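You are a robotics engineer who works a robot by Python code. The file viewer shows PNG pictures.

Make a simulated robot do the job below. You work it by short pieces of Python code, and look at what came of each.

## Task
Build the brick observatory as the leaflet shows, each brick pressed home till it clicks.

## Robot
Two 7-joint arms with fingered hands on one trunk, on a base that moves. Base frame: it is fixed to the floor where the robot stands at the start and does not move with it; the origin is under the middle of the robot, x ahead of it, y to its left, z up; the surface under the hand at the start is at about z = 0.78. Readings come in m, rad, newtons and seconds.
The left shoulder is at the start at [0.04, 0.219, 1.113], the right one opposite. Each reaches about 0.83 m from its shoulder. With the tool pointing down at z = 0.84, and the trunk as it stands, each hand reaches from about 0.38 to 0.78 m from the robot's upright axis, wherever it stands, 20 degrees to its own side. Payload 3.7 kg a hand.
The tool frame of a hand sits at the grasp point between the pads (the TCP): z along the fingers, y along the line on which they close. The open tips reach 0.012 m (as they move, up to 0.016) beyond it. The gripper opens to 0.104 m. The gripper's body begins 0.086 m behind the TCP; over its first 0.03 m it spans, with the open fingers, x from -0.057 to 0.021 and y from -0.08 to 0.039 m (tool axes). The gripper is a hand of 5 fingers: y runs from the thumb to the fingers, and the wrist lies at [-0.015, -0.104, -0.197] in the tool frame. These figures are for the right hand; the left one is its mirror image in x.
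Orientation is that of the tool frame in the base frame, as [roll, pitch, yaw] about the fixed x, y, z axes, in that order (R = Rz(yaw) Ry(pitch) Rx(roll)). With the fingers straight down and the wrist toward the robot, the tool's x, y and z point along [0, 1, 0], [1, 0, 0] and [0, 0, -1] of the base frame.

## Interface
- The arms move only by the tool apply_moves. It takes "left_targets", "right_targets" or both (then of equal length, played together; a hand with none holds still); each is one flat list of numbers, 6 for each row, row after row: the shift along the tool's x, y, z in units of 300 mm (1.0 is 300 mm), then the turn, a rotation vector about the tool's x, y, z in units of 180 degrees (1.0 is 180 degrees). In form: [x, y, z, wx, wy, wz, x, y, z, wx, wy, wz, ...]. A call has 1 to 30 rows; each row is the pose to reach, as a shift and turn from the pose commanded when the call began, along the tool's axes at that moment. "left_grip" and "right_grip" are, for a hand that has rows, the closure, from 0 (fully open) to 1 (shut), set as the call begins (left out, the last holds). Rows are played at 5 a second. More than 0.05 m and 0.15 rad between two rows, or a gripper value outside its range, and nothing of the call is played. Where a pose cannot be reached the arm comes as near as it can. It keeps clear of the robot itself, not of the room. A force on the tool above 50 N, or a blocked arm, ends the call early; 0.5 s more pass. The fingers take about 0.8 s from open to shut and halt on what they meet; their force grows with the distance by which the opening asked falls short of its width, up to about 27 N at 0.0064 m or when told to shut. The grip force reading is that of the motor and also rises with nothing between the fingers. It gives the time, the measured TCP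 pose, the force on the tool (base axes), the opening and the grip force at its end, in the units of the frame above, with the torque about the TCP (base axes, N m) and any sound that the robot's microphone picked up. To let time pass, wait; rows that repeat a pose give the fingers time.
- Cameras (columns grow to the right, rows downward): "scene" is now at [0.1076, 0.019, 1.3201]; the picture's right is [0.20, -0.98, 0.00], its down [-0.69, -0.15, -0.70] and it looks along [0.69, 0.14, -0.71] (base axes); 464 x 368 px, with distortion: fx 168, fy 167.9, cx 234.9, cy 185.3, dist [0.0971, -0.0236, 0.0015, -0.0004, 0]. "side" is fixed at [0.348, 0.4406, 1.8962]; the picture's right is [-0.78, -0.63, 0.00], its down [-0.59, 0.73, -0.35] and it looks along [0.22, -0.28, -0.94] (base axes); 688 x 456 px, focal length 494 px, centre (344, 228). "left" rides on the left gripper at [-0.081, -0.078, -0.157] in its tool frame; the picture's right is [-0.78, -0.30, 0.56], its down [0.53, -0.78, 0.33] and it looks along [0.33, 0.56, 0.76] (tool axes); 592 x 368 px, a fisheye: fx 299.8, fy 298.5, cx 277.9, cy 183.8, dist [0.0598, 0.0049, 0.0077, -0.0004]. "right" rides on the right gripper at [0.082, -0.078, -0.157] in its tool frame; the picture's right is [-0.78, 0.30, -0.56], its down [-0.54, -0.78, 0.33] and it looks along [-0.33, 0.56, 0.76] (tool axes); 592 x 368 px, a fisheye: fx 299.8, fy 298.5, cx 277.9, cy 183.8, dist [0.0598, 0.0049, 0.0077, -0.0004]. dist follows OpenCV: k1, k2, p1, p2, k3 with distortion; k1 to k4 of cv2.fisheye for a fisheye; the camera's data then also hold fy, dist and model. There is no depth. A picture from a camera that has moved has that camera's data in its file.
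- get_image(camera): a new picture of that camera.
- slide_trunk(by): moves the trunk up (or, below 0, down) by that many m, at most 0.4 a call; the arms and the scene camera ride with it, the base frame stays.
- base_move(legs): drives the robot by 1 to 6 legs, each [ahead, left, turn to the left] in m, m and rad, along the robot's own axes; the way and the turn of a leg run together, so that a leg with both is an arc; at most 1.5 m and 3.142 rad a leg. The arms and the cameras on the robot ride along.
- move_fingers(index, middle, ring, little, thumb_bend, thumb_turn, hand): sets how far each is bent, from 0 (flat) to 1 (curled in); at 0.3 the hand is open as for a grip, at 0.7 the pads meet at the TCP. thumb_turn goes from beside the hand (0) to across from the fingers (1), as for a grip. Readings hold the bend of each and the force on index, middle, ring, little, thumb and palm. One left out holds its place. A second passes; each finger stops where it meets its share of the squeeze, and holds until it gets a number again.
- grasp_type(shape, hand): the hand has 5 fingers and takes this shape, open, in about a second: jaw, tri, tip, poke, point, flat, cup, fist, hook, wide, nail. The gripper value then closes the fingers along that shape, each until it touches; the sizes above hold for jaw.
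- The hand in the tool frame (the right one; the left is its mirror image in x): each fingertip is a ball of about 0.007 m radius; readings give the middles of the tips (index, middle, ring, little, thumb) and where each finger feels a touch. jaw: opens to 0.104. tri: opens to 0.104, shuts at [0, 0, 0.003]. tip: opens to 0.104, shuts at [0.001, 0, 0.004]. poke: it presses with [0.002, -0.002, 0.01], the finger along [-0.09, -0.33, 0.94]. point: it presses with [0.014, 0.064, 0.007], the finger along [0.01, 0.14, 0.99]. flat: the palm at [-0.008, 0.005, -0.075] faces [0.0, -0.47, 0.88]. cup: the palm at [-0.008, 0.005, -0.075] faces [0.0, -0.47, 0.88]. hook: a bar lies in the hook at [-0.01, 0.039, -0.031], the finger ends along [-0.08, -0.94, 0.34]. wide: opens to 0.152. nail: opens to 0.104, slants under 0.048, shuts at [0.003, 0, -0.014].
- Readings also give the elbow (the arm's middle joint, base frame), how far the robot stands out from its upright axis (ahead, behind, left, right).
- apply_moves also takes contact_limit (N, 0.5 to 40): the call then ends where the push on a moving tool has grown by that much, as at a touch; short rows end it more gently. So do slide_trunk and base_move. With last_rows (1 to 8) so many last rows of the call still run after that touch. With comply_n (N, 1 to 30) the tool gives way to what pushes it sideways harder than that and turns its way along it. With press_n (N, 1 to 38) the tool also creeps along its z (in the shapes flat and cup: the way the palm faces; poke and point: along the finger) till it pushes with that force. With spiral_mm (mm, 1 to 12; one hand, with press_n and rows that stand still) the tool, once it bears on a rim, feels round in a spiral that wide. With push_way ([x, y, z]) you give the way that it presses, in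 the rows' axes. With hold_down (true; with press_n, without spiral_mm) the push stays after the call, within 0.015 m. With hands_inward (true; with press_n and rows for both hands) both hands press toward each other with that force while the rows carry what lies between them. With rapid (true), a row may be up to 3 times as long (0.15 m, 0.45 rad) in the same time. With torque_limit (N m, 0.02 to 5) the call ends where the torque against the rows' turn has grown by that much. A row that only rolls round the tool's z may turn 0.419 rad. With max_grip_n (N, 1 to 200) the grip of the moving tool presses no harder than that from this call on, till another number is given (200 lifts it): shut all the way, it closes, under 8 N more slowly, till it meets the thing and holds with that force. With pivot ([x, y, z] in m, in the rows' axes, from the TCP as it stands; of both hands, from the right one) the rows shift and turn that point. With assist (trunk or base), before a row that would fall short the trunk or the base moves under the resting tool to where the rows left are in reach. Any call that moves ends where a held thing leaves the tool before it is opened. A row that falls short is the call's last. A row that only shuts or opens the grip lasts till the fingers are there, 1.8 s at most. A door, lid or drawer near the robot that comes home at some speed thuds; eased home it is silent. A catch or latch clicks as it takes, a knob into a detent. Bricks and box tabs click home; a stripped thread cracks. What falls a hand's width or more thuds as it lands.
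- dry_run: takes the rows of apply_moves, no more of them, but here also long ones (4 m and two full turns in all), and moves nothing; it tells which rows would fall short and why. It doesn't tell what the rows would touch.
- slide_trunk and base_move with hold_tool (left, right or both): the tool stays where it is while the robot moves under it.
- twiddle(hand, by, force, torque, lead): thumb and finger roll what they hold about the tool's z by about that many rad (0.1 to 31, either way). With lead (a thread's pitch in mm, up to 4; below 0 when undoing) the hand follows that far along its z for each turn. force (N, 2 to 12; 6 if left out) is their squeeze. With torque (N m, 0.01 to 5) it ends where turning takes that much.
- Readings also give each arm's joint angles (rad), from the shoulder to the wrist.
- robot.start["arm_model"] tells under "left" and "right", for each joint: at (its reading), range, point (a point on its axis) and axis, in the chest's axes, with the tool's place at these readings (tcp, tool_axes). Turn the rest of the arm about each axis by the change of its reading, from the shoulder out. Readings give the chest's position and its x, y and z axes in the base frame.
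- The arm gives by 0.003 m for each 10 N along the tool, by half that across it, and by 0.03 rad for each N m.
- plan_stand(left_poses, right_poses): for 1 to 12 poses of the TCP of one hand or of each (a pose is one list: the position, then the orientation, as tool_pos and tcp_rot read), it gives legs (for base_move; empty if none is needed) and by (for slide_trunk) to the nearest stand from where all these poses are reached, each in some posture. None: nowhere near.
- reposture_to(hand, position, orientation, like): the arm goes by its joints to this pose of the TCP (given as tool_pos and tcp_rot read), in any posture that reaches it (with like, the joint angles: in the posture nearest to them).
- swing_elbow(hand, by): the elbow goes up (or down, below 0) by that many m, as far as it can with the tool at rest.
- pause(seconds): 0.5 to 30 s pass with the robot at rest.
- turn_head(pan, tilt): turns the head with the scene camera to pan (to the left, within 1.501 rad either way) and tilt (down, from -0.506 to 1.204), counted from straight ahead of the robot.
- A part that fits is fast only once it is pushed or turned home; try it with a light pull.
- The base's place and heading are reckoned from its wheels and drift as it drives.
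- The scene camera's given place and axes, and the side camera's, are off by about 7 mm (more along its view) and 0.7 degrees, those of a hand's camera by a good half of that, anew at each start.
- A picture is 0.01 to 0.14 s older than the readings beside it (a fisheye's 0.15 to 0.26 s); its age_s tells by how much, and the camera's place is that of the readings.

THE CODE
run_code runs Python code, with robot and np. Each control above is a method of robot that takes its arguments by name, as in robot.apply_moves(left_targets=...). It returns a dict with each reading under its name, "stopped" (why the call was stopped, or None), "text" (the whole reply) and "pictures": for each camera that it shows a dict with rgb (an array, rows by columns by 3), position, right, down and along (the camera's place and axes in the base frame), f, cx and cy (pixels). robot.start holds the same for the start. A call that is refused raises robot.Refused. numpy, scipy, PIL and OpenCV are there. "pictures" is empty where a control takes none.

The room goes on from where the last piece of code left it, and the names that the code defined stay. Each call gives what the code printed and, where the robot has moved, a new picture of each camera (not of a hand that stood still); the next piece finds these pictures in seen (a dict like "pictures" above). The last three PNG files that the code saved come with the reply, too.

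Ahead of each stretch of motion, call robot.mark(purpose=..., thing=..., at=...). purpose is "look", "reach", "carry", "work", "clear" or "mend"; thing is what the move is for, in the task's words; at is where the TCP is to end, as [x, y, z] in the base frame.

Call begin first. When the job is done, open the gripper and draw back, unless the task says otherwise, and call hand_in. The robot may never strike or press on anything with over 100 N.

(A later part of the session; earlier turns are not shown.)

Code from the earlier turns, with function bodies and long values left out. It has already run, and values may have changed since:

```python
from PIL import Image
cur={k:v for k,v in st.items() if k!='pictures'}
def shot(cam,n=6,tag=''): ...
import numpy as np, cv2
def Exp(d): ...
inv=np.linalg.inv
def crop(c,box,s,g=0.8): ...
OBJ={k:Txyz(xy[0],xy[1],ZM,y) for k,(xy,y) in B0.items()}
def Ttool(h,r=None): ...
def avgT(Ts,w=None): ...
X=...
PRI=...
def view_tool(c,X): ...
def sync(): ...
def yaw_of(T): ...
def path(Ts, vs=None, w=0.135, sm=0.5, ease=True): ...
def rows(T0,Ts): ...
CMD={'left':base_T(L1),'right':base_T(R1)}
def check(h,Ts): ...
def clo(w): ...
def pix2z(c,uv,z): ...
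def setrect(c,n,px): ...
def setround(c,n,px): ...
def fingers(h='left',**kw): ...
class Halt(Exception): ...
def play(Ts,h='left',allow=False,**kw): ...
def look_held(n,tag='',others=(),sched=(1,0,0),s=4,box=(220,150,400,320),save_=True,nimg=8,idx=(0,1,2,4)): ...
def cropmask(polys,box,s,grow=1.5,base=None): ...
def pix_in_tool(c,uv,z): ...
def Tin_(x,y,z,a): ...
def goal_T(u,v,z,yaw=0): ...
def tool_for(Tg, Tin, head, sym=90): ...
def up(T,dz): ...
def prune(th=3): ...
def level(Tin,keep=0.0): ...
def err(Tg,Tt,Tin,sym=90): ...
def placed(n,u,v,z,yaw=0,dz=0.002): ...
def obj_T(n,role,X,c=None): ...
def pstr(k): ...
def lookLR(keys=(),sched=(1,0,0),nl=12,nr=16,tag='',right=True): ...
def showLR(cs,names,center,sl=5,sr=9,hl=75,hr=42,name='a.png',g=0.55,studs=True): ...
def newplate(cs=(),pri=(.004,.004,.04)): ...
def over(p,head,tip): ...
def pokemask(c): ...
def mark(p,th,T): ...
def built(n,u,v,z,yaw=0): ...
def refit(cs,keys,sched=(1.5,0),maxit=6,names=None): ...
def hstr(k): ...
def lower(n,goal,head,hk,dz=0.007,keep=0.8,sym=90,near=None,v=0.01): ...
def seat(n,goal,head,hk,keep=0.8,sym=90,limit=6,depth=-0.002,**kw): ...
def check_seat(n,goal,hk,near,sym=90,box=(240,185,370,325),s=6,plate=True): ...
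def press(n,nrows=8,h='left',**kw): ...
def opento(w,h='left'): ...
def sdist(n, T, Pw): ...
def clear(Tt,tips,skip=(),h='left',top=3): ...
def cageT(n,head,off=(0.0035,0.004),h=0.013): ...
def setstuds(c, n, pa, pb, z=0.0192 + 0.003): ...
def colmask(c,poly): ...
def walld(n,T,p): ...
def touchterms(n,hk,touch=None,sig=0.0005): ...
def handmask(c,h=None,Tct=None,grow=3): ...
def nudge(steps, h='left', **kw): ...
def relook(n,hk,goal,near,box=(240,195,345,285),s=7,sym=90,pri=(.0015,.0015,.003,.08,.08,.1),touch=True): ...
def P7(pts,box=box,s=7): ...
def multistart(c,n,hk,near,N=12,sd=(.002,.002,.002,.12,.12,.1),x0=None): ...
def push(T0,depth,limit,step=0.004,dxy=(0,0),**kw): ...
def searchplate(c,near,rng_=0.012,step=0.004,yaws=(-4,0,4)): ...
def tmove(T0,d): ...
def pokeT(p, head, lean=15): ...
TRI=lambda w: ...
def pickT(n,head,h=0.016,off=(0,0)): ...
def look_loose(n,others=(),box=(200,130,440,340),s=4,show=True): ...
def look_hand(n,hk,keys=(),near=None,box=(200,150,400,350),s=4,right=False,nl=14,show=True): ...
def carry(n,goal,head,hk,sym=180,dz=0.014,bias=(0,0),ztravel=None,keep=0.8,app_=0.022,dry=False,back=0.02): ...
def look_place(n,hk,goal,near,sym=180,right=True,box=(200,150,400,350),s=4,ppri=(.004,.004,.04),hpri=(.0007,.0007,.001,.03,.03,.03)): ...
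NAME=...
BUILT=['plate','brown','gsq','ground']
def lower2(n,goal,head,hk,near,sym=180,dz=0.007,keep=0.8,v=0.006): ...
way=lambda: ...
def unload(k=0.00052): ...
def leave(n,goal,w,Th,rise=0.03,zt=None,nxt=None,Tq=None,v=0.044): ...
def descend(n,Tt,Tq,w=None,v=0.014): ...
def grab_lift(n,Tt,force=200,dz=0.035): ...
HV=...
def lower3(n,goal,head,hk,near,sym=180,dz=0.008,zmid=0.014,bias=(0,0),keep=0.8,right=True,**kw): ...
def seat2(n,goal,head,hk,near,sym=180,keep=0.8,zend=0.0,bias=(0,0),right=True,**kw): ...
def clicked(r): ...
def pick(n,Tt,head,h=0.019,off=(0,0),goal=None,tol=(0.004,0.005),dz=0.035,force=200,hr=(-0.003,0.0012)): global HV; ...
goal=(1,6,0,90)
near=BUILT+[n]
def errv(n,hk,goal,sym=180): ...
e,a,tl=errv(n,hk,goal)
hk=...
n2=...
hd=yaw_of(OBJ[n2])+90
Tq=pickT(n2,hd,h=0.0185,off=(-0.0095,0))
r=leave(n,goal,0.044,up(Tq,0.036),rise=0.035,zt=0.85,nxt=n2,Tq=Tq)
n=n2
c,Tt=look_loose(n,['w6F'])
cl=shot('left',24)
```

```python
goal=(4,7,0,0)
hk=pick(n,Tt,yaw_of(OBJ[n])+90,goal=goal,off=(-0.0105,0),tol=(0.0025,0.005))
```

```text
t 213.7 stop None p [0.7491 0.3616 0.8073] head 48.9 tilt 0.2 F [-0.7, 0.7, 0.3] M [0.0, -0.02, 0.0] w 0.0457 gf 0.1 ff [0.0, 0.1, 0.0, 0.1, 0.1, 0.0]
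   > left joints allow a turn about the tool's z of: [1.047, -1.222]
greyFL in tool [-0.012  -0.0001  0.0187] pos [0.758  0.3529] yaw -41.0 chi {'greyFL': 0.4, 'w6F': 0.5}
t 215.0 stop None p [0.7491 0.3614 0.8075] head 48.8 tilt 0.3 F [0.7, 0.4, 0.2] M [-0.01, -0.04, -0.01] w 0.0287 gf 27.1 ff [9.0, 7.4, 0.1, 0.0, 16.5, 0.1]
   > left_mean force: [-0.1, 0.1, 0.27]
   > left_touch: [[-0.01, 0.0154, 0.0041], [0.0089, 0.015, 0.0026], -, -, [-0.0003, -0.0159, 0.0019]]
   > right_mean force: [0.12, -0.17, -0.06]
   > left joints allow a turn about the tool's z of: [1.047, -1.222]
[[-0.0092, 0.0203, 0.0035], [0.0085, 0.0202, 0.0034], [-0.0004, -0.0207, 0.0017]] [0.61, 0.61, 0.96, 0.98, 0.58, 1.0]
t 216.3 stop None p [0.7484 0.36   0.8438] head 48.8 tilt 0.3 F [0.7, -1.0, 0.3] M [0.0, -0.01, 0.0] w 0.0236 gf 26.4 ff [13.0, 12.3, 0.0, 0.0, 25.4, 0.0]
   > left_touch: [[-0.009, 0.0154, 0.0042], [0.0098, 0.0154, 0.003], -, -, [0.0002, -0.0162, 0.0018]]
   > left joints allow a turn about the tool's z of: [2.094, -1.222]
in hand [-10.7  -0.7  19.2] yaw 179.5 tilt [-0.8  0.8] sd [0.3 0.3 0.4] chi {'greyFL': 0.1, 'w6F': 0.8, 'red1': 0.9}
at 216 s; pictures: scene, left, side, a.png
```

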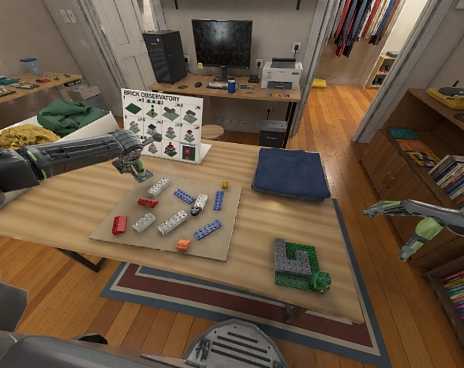

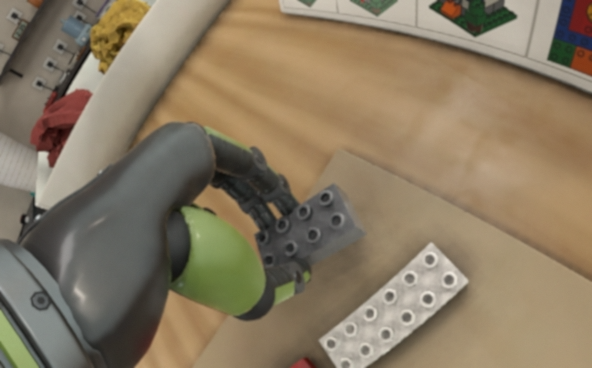

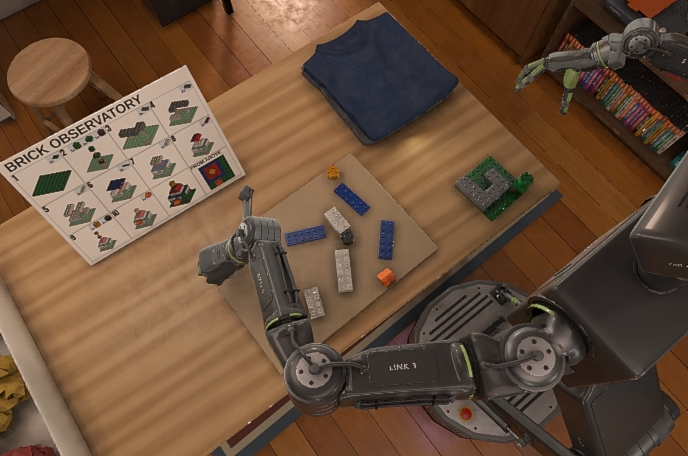

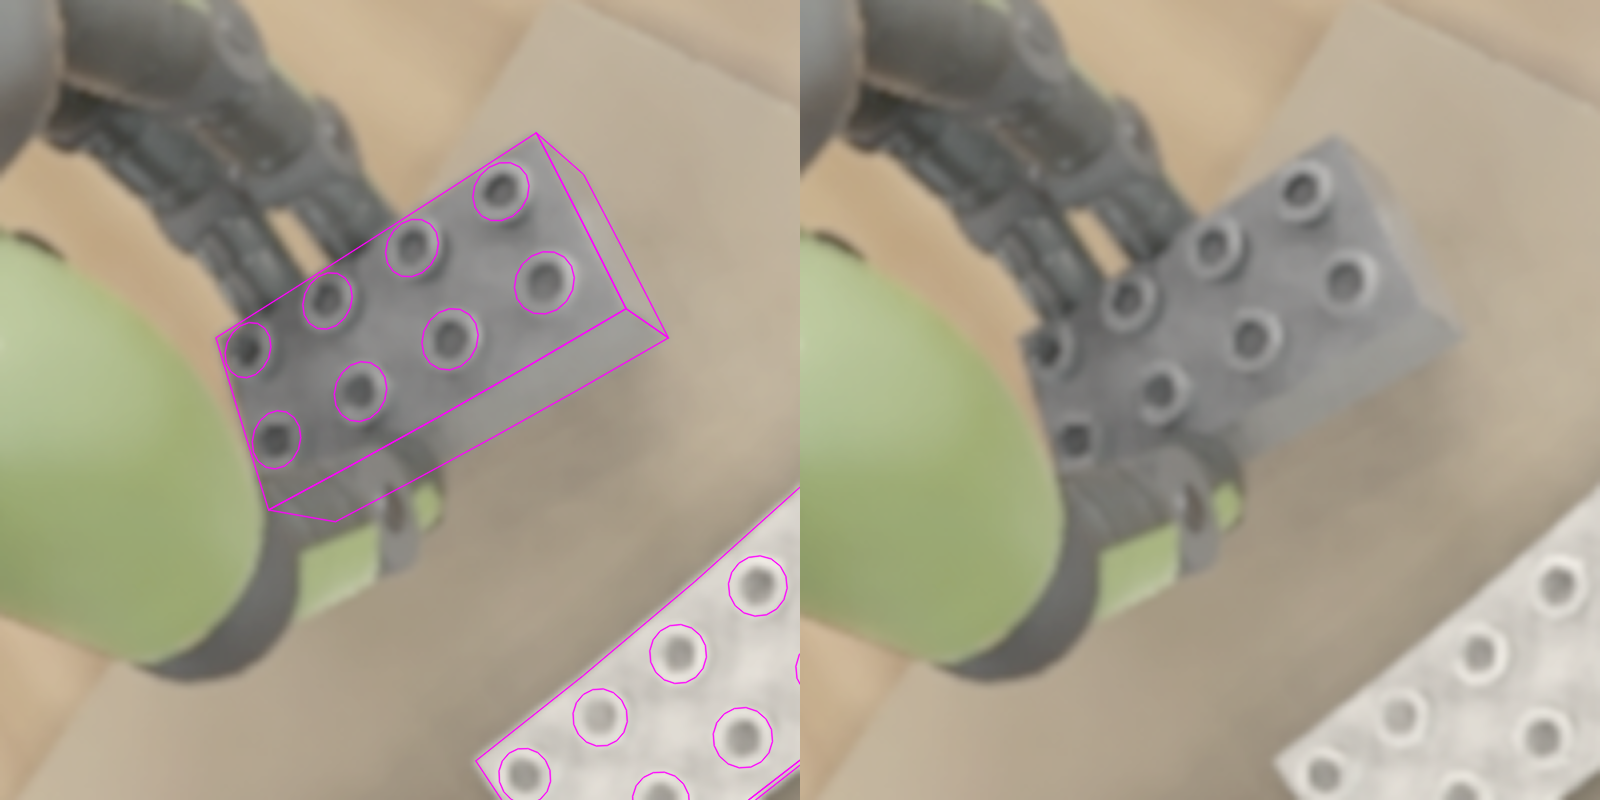

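```python
near=BUILT+[n]
r=carry(n,goal,-10,hk,bias=(4,6),dz=0.030,keep=0.3,ztravel=0.852,back=0.03)
hk,cs=look_place(n,hk,goal,near,hpri=(.001,.001,.002,.05,.05,.03),box=(220,120,440,340),s=3)
showLR(cs,[n,'greyL','greyR'],goal_T(*goal)[:3,3],sl=5,sr=7,hl=78,hr=56,name='b.png',studs=False)
```

```text
18 every row is in reach
t 221.0 stop None p [ 0.4561 -0.2073  0.8374] head -10.3 tilt 0.5 F [0.1, 0.2, -0.1] M [0.0, -0.01, 0.01] w 0.0234 gf 27.4 ff [13.3, 12.3, 0.0, 0.0, 25.7, 0.1]
   > left_touch: [[-0.0094, 0.0145, 0.0038], [0.0086, 0.0146, 0.0032], -, -, [0.0001, -0.0158, 0.0017]]
   > left joints allow a turn about the tool's z of: [3.491, -1.222]
in hand [-10.9  -1.   19.5] yaw -178.6 tilt [0.3 1.3] sd [0.3 0.3 0.4] [ 0.4003 -0.2023 -1.7522] | du 6.0 dv 6.9 dz 30.6 mm, yaw -1.2, tilt (-0.8 1.3) chi {'greyFL': 0.3, 'greyM': 0.5, 'greyL': 0.3, 'gsq': 0.5, 'ground': 1.0, 'greyR': 0.8, 'plate': 0.6, 'brown': 0.2}
at 221 s; pictures: scene, left, side, a.png, b.png
```

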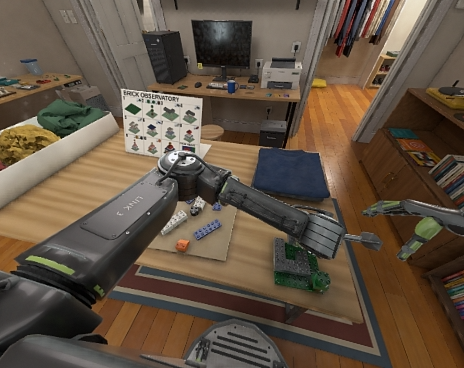

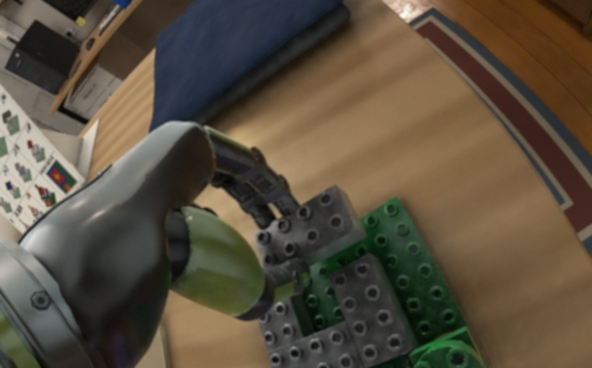

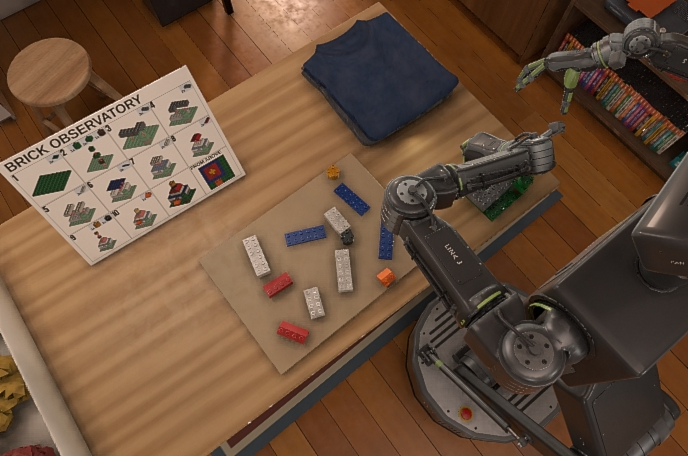

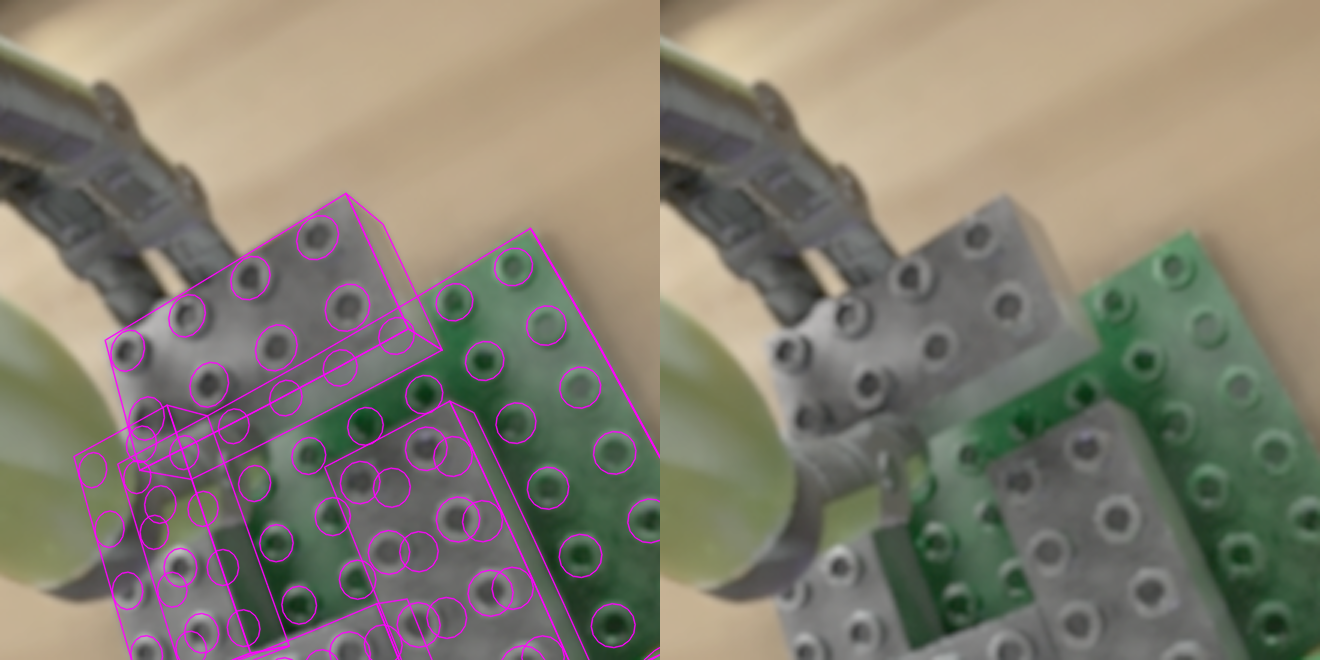

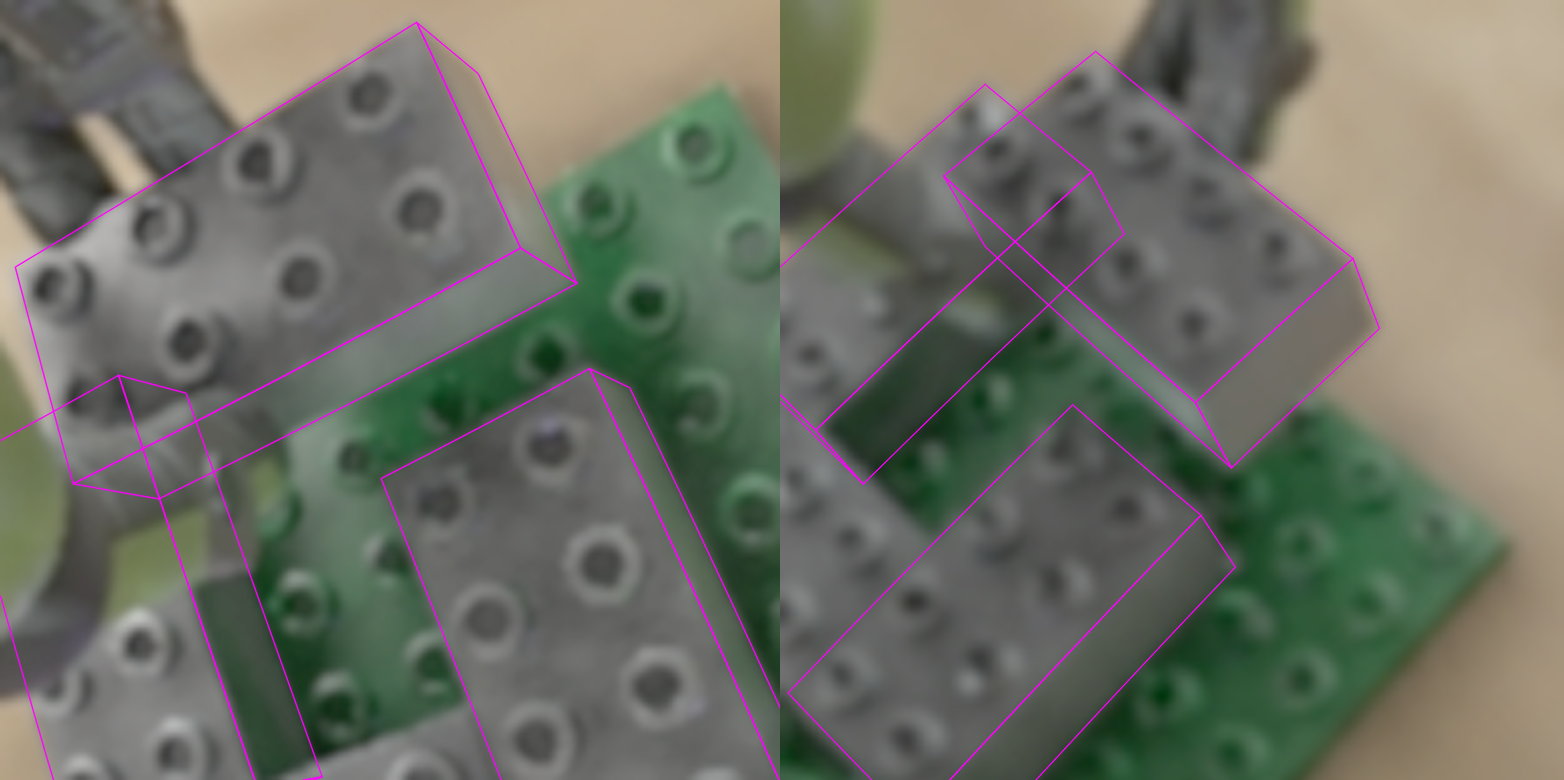

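```python
def lower3(n,goal,head,hk,near,sym=180,dz=0.008,zmid=0.014,bias=(0,0),keep=0.8,right=True,**kw):
    Tg=goal_T(*goal); Tin=Exp(X[hk]); Tt=view_tool(HV[-1],X); CMD['left']=Tt
    home=tool_for(Tg,level(Tin,keep),head,sym); b=OBJ['plate'][:3,:3]@np.r_[bias,0]*1e-3
    mid=up(home,zmid); mid[:3,3]+=b*1.3; tgt=up(home,dz); tgt[:3,3]+=b
    m=max(2,int(np.ceil((zmid-dz)/0.005)))
    P=path([Tt,mid],[0.008],w=0.06,ease=False)+[avgT([mid,tgt],[1-a,a]) for a in np.linspace(0,1,m+1)[1:]**0.8]
    r=play(P,tag='lower')
    return look_place(n,hk,goal,near,sym,right=right,ppri=(.001,.001,.01),hpri=(.0004,.0004,.0005,.015,.015,.015),**kw)
hk,cs=lower3(n,goal,-10,hk,near,bias=(1.7,1.9),zmid=0.023,box=(220,120,440,340),s=3)
```

```text
t 222.4 stop None p [ 0.4513 -0.2035  0.8161] head -9.3 tilt 1.3 F [-0.6, -0.4, 0.1] M [0.02, -0.01, -0.02] w 0.0234 gf 26.8 ff [13.5, 12.4, 0.0, 0.1, 25.7, 0.0]
   > left_touch: [[-0.0097, 0.0148, 0.004], [0.0089, 0.015, 0.0031], -, -, [-0.0006, -0.0166, 0.0022]]
   > left joints allow a turn about the tool's z of: [3.665, -1.222]
in hand [-11.   -1.   19.5] yaw -178.6 tilt [0.1 1.4] sd [0.2 0.2 0.3] [ 0.4    -0.2026 -1.7544] | du 2.9 dv 2.5 dz 9.1 mm, yaw -0.1, tilt (0.2 0.2) chi {'greyFL': 0.3, 'greyM': 0.9, 'greyL': 0.4, 'gsq': 0.5, 'ground': 1.0, 'greyR': 1.1, 'plate': 1.0}
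at 222 s; pictures: scene, left, side, a.png
```

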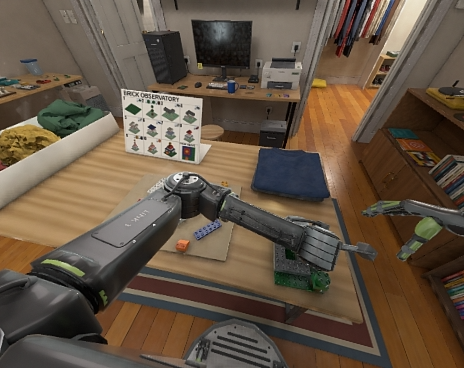

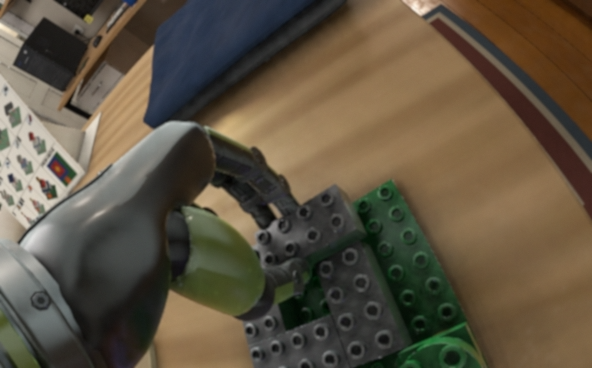

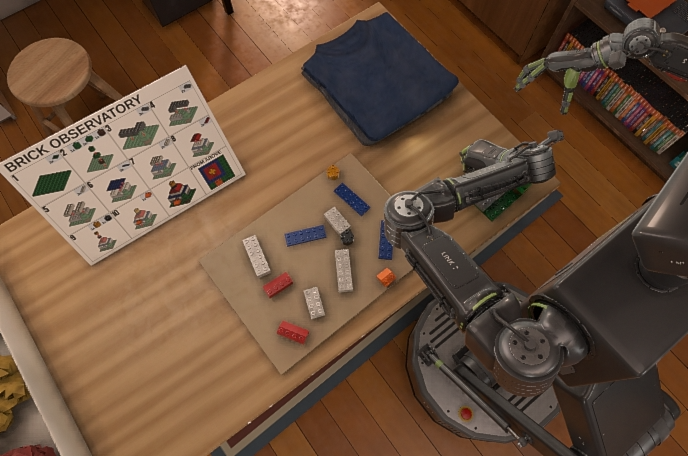

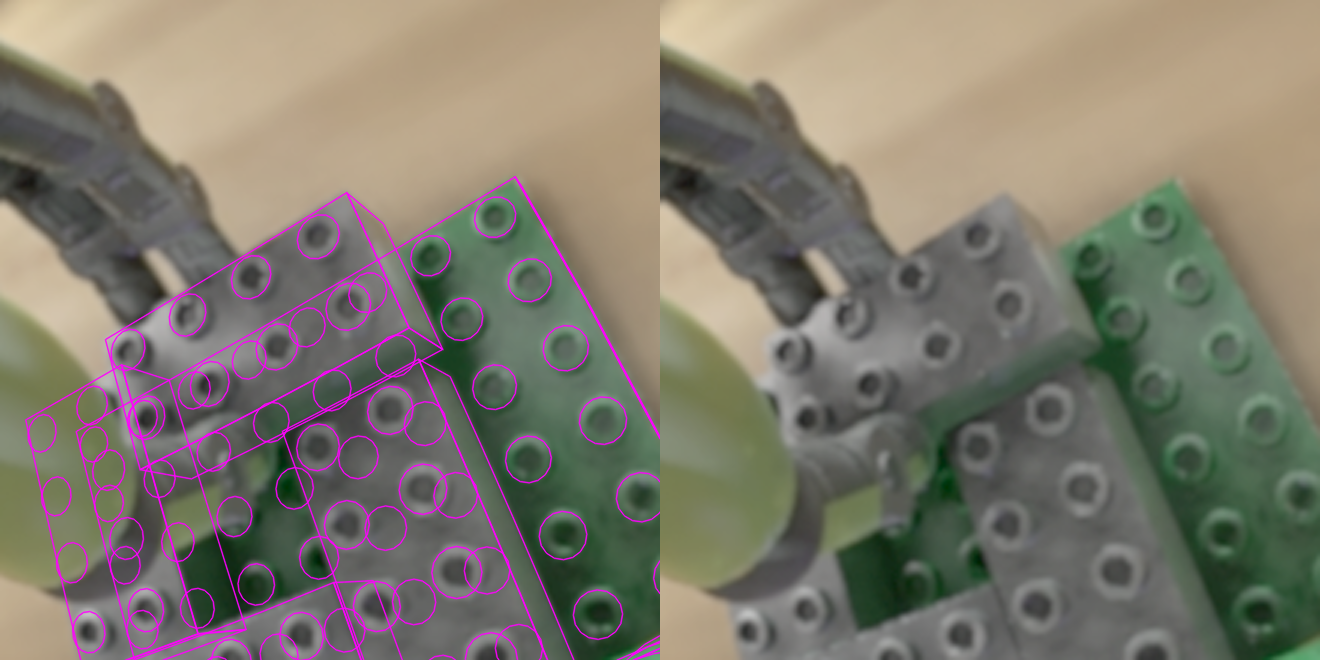

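```python
hk,cs=seat2(n,goal,-10,hk,near,bias=(-0.4,-0.3),box=(220,120,440,340),s=3)
```

```text
t 223.9 stop None p [ 0.4482 -0.2002  0.8098] head -9.3 tilt 1.4 F [-1.1, -0.1, 4.2] M [0.0, 0.02, -0.03] w 0.0241 gf 26.9 ff [13.8, 12.6, 0.1, 0.0, 26.3, 0.0]
   > left_touch: [[-0.007, 0.0149, 0.0047], [0.0093, 0.0148, 0.0027], -, -, [0.0014, -0.0162, 0.0018]]
   > left joints allow a turn about the tool's z of: [3.665, -1.396]
in hand [-10.6  -0.9  19.3] yaw -178.9 tilt [0.5 1.6] sd [0.3 0.3 0.4] [ 0.399  -0.2025 -1.7479] | du -0.6 dv 0.6 dz 2.1 mm, yaw -0.3, tilt (-0.2 0.3) chi {'greyFL': 0.2, 'greyM': 0.5, 'gsq': 0.4, 'ground': 0.8, 'greyR': 1.1, 'plate': 1.3, 'greyL': 0.5}
at 224 s; pictures: scene, left, side, a.png
```

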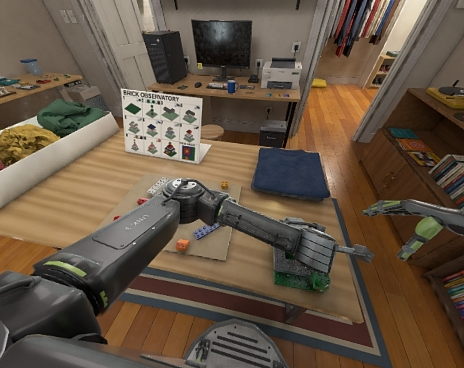

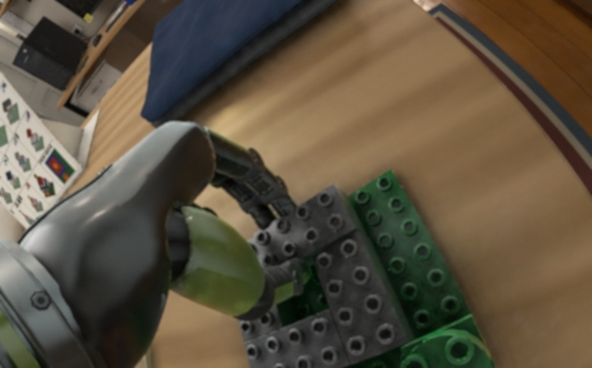

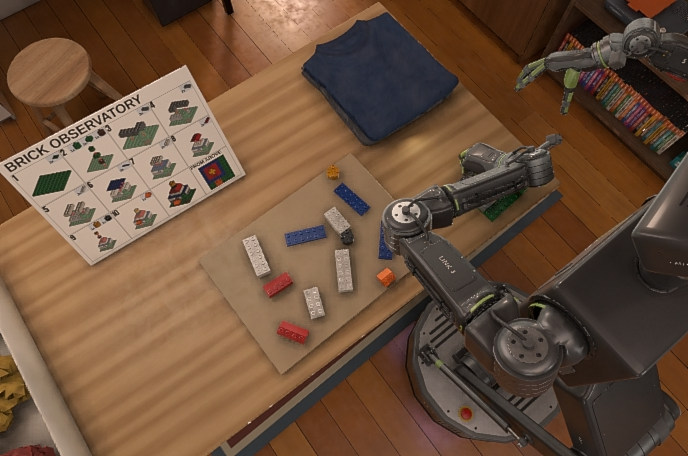

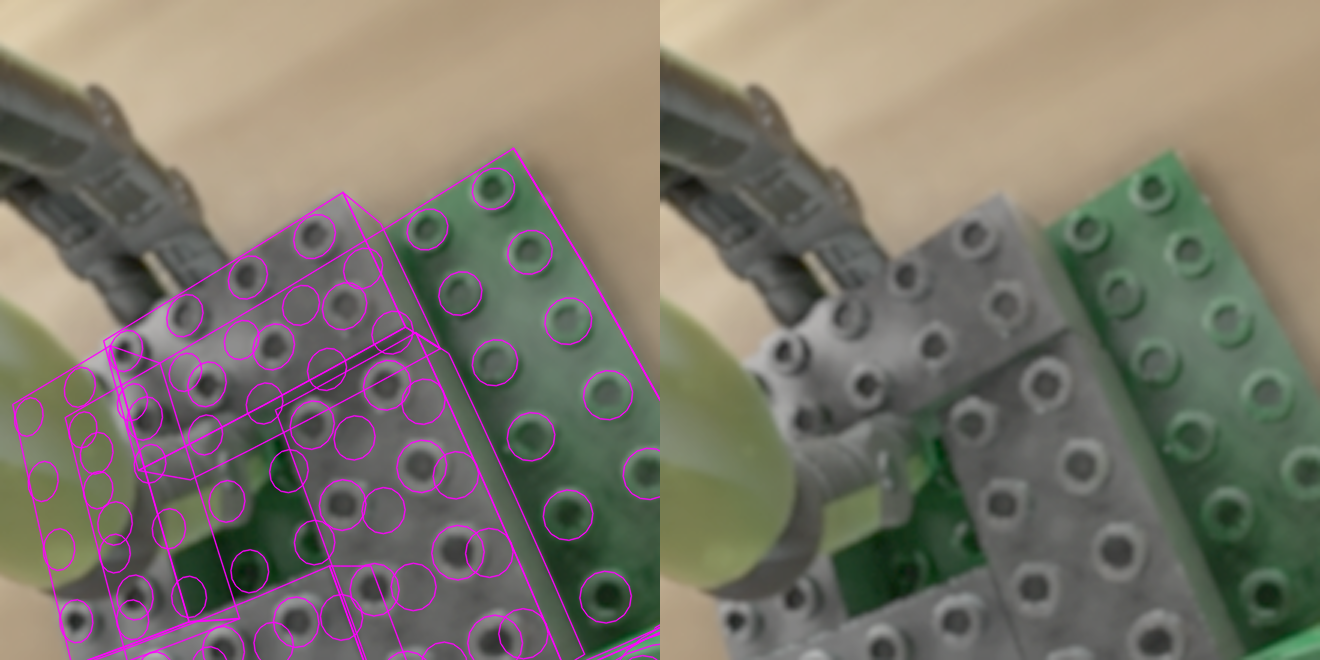

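```python
def inspect_placed(n,goal,near,dz=0.0005,right=True,sl=5,sr=7,hl=78,hr=56):
    shot('left',2); kq=placed(n,*goal,dz=dz); kp=newplate(pri=(.003,.003,.03))
    cs=lookLR([],sched=(),right=right,nl=16,nr=14); PRI['v_%d'%cs[0]['id']]=[.001]*3+[.004]*3
    refit(cs,[kp,kq],(1.5,1,0.5,0),5,names=near); print(n,pstr(kq),X[kp])
    if right: showLR(cs,[],goal_T(*goal)[:3,3],sl=sl,sr=sr,hl=hl,hr=hr,name='b.png',studs=False)
    return cs,kq
r=press(28,6); print(r.get('left_touch'),clicked(r))
cs,kq=inspect_placed(n,goal,near)
```

```text
t 225.4 stop None p [ 0.45   -0.2     0.8034] head -9.3 tilt 1.9 F [0.5, 1.7, 26.2] M [0.06, -0.02, 0.03] w 0.0253 gf 26.6 ff [13.9, 15.1, 0.1, 0.0, 29.4, 0.0]
   > left_mean force: [-0.08, 2.01, 19.44]
   > left_touch: [[-0.0076, 0.0154, 0.003], [0.0084, 0.0155, 0.0018], -, -, [0.0014, -0.0165, 0.0021]]
   > right_mean force: [0.05, -0.3, 0.29]
   > left joints allow a turn about the tool's z of: [1.571, -1.396]
   > heard: click
[[-0.0076, 0.0154, 0.003], [0.0084, 0.0155, 0.0018], None, None, [0.0014, -0.0165, 0.0021]] True
greyFL du -0.6 dv -0.2 dz -0.9 mm tilt (-1.8 0.3) yaw -0.5 sd [0.6 0.6 0.6 1.  0.6 0.4] [ 0.4004 -0.2027 -1.7453]
at 225 s; pictures: scene, left, side, b.png
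```

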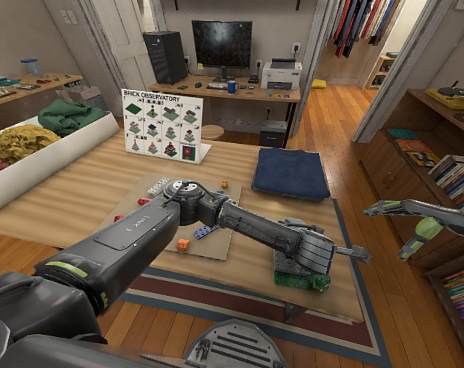

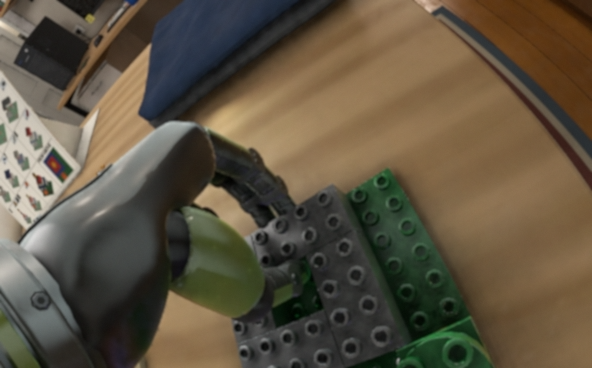

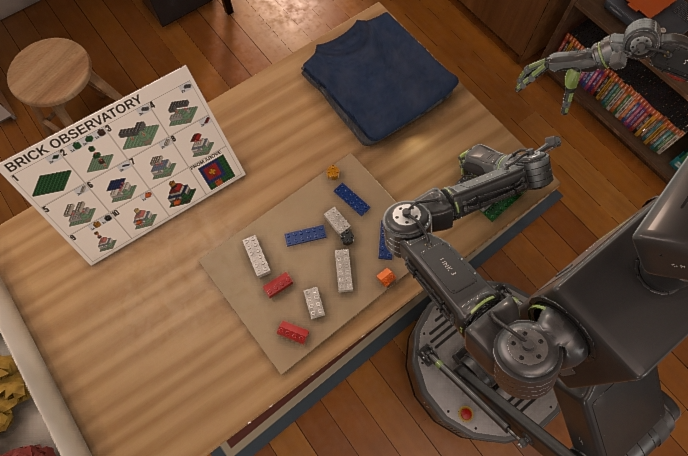

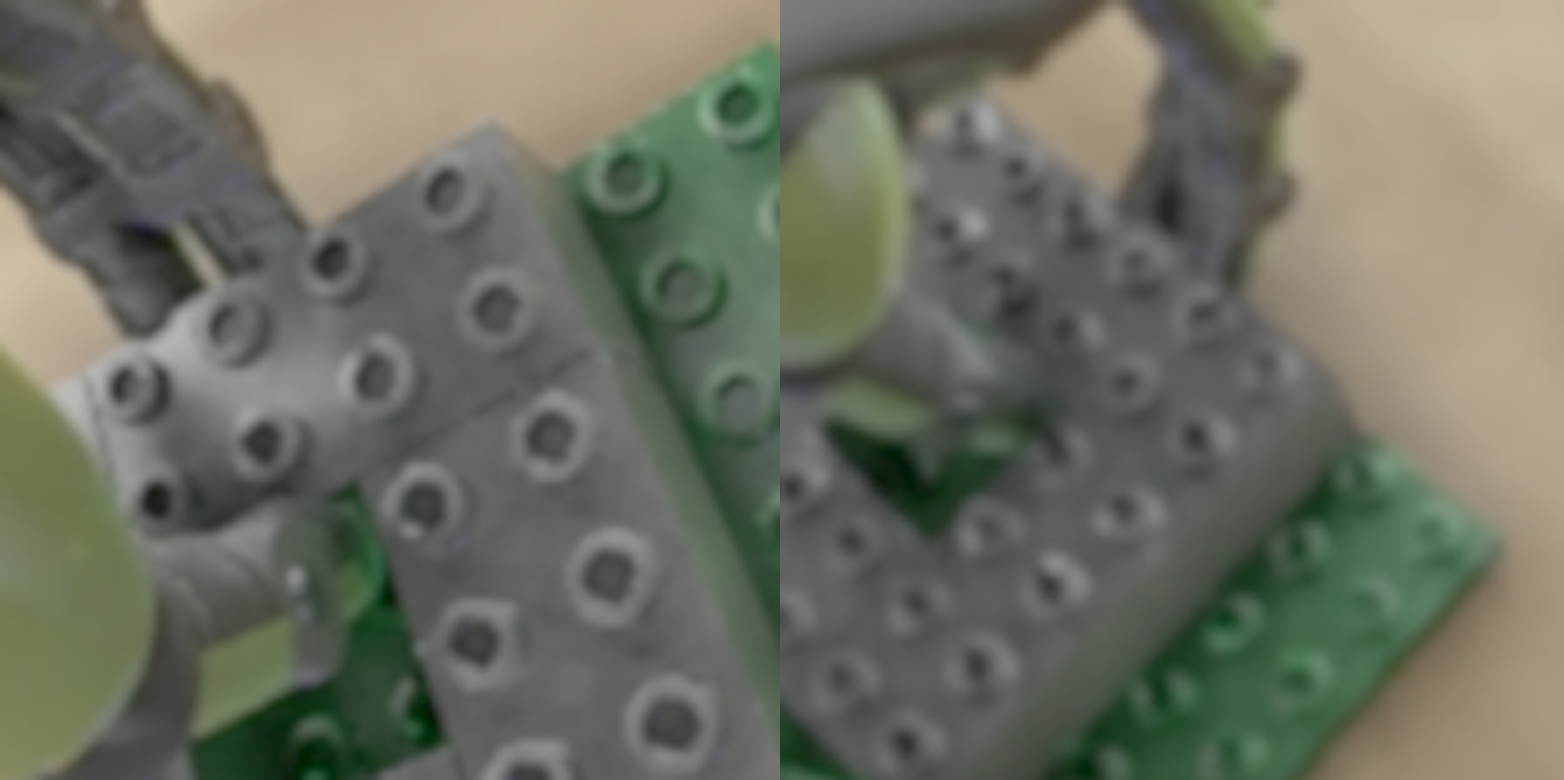

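```python
r=unload()
def options(n2,hds,w=0.044,h=0.0185,off=(0,0),rise=0.035,zt=0.85):
    T0=Ttool('left'); CMD['left']=T0
    for hd in hds:
        Tq=pickT(n2,hd,h=h,off=off); Th=up(Tq,0.036); T1=up(T0,rise); mid=avgT([T1,Th],[0.7,0.3]); mid[2,3]=zt
        P=path([T0,T1,mid,Th,Tq],[0.016,0.044,0.044,0.02],sm=0.35)
        print(n2,'%.0f'%hd,len(P),clear(Tq,TRI(w),skip=(n2,),top=2),check('left',P)[:200])
for n2 in ('w6N','w6F'): options(n2,(yaw_of(OBJ[n2])-90,yaw_of(OBJ[n2])+90))
```

```text
t 226.1 stop None p [ 0.4494 -0.2002  0.804 ] head -9.3 tilt 1.5 F [0.4, -1.3, 3.3] M [-0.02, -0.02, -0.04] w 0.0249 gf 27.3 ff [12.8, 12.9, 0.0, 0.0, 25.3, 0.1]
   > left_touch: [[-0.008, 0.0151, 0.0032], [0.0091, 0.0152, 0.0037], -, -, [0.0009, -0.0173, 0.0025]]
   > left joints allow a turn about the tool's z of: [3.665, -1.396]
w6N -136 23 [(35.6, 'orange', [-8, 33, -13]), (39.0, 'w4N', [0, -32, -12])] every row is in reach
w6N 44 16 [(33.5, 'w4N', [9, 32, -10]), (38.2, 'orange', [0, -32, -12])] every row is in reach
w6F -116 20 [(37.0, 'blue1', [-8, 30, -2]), (48.8, 'red1', [-8, 31, -4])] left hand would fall short: row 17, 18, 19, 20 (row 17: the arm is stretched; short by 0.016 m and 0.052 rad; no clear posture reaches the last pose from here; it does with the base 0.1 m ahead and 0.
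w6F 64 19 [(37.2, 'blue1', [0, -30, -1]), (47.1, 'red1', [36, 22, -44])] every row is in reach
at 226 s; pictures: scene, side
```

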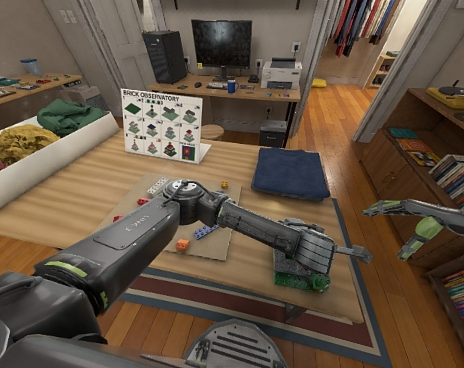

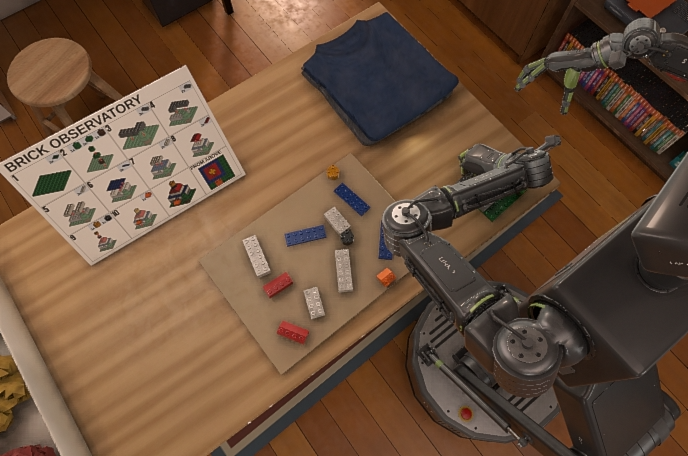

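```python
def leave2(n,goal,w,Th,w2,rise=0.035,zt=None,nxt=None,Tq=None,v=0.044):
    # let go narrowly, rise, and open to w2 on the way
    built(n,*goal)
    if n not in BUILT: BUILT.append(n)
    sync(); T0=Ttool('left'); CMD['left']=up(T0,-0.0005*max(cur['left_wrist_force'][2],0))
    T1=up(T0,rise); zt=max(T1[2,3],Th[2,3]) if zt is None else zt
    mid=avgT([T1,Th],[0.7,0.3]); mid[2,3]=zt
    P=path([T0,T1,mid,Th],[0.016,v,v],sm=0.35); t=check('left',P); print(len(P),t)
    if not t.startswith('every'): raise Halt(t)
    k=next(i for i,T in enumerate(P) if T[2,3]>T0[2,3]+0.85*rise)
    mark('clear',NAME[n],P[k]); play([T0,T0]+P[:k+1],grip=clo(w),tag='leave',allow=True)
    P=path([P[k],mid,Th],[v,v],sm=0.35)
    if nxt: mark('reach',NAME[nxt],Tq)
    return play(P,grip=clo(w2),tag='hover',allow=True)
n2='w6F'; hd=yaw_of(OBJ[n2]); options(n2,(hd,),w=0.104)
Tq=pickT(n2,hd,h=0.018)
r=leave2(n,goal,0.042,up(Tq,0.036),0.104,zt=0.85,nxt=n2,Tq=Tq)
print((np.array(r['left_fingertips'])*1e3).round(1).tolist())
n=n2; c,Tt=look_loose(n,['red1'],box=(180,90,460,368),s=3)
```

```text
w6F -26 19 [(3.1, 'red1', [0, -59, 2]), (71.3, 'blue1', [-8, 59, 4])] every row is in reach
18 every row is in reach
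t 227.6 stop None p [ 0.4538 -0.1947  0.8385] head -9.3 tilt 1.3 F [1.5, 0.5, -0.2] M [0.01, -0.01, -0.02] w 0.0436 gf 0.0 ff [0.0, 0.0, 0.0, 0.0, 0.0, 0.1]
   > left joints allow a turn about the tool's z of: [3.84, -1.396]
t 231.6 stop None p [0.7266 0.2938 0.8412] head -25.9 tilt 0.2 F [0.0, -0.7, -0.4] M [-0.01, -0.02, -0.03] w 0.1015 gf 0.1 ff [0.0, 0.0, 0.0, 0.1, 0.0, 0.0]
   > left joints allow a turn about the tool's z of: [1.222, -2.793]
[[-9.3, 59.3, 3.2], [9.1, 59.0, 4.3], [25.3, -7.0, -55.3], [36.6, -8.3, -61.9], [-0.3, -60.3, 2.2]]
w6F in tool [0.0009 0.0025 0.0521] pos [0.7295 0.2943] yaw -26.8 chi {'w6F': 0.4, 'red1': 0.9, 'w4N': 0.9, 'w6N': 0.8, 'blue1': 0.9, 'blue2': 0.5, 'w4F': 0.6, 'black': 0.6}
at 232 s; pictures: scene, left, side, a.png
```

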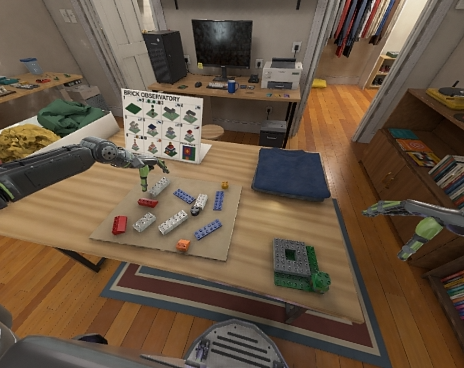

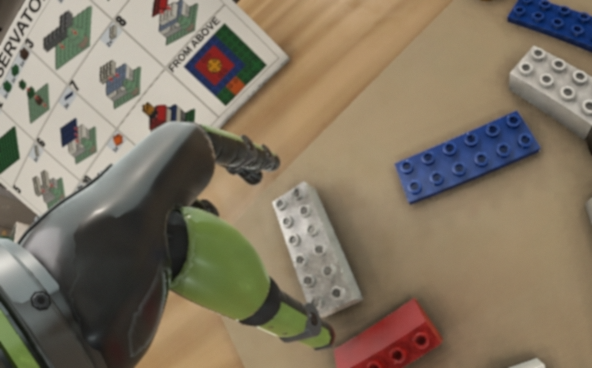

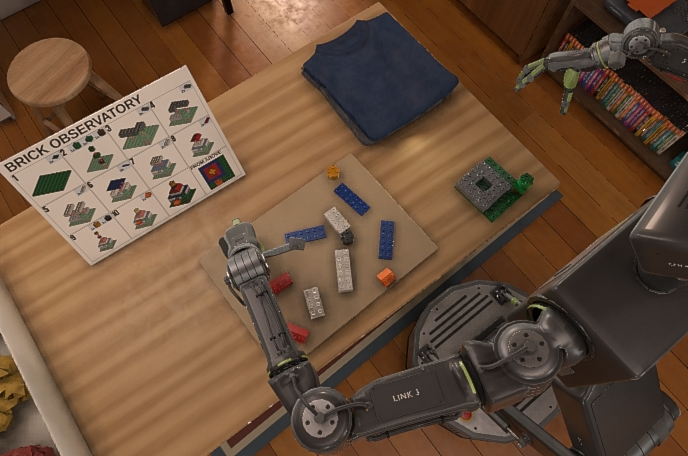

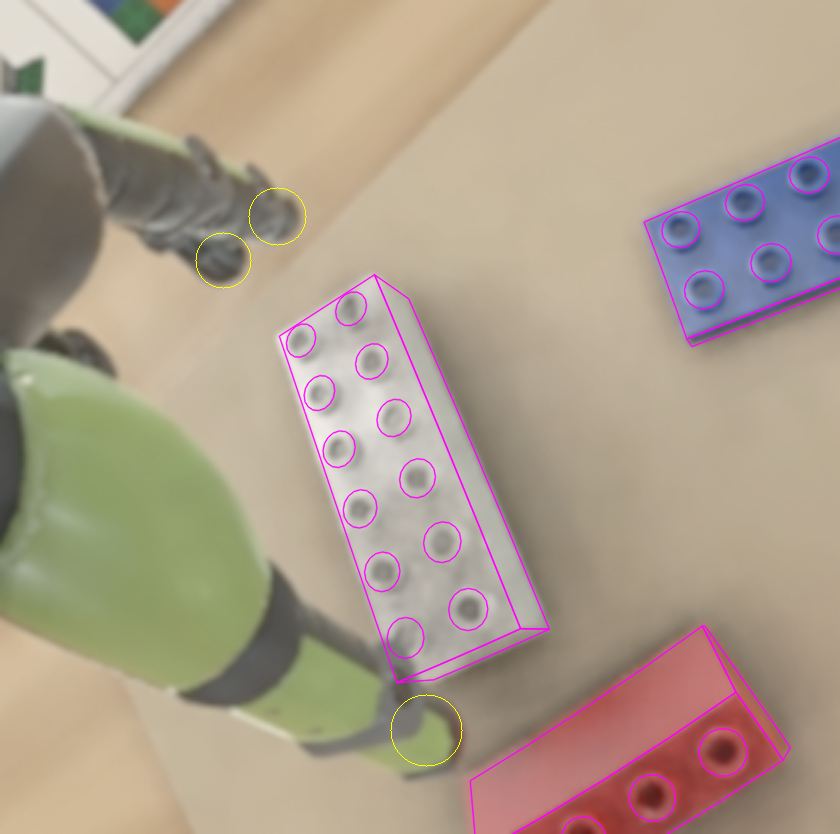

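```python
cl=shot('left',24); LEAF2=cl
goal=(1,5,0.0192,90)
hk=pick(n,Tt,yaw_of(OBJ[n]),h=0.0175,goal=goal,off=(0,-0.0005),tol=(0.003,0.004))
Image.fromarray(crop(cl,(0,0,300,230),5,1.0)).rotate(-48,Image.BICUBIC,expand=True).save('b.png')
```

```text
t 233.0 stop None p [0.7301 0.2932 0.8056] head -27.0 tilt 0.2 F [-0.1, 0.2, 0.4] M [0.02, 0.0, -0.01] w 0.1015 gf 0.0 ff [0.0, 0.0, 0.0, 0.0, 0.0, 0.0]
   > left joints allow a turn about the tool's z of: [1.222, -2.793]
w6F in tool [ 0.0007 -0.0015  0.0171] pos [0.7294 0.2942] yaw -26.9 chi {'w6F': 0.6, 'red1': 1.1, 'blue1': 0.8, 'blue2': 0.9, 'w4F': 0.7}
t 233.9 stop None p [0.7299 0.2936 0.8058] head -26.9 tilt 0.3 F [-0.5, 0.9, 0.0] M [0.03, 0.04, 0.02] w 0.0918 gf 27.4 ff [9.0, 6.5, 0.1, 0.0, 15.9, 0.1]
   > left_mean force: [0.05, -0.07, 0.3]
   > left_touch: [[-0.009, 0.0459, 0.0025], [0.009, 0.046, 0.0038], -, -, [-0.0002, -0.0505, 0.0002]]
   > right_mean force: [-0.26, -0.03, 0.22]
   > left joints allow a turn about the tool's z of: [1.222, -2.793]
[[-0.0093, 0.0495, 0.004], [0.0091, 0.0499, 0.0039], [0.0007, -0.0565, 0.0032]] [0.37, 0.37, 0.96, 0.97, 0.32, 0.98]
t 235.1 stop None p [0.7295 0.2944 0.8404] head -27.1 tilt 0.2 F [-0.3, -0.3, -0.5] M [0.01, 0.01, 0.02] w 0.0913 gf 26.9 ff [14.8, 12.6, 0.0, 0.0, 26.7, 0.0]
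   > left_touch: [[-0.009, 0.0459, 0.0018], [0.0089, 0.0458, 0.0041], -, -, [0.0004, -0.0489, 0.0005]]
   > left joints allow a turn about the tool's z of: [1.222, -2.793]
in hand [ 0.1 -1.7 16.4] yaw 90.2 tilt [ 3.3 -1. ] sd [0.3 0.3 0.4] chi {'w6F': 0.1, 'red1': 0.9, 'w4N': 0.9, 'blue1': 0.6, 'blue2': 1.1, 'w4F': 0.7}
at 235 s; pictures: scene, left, side, a.png, b.png
```

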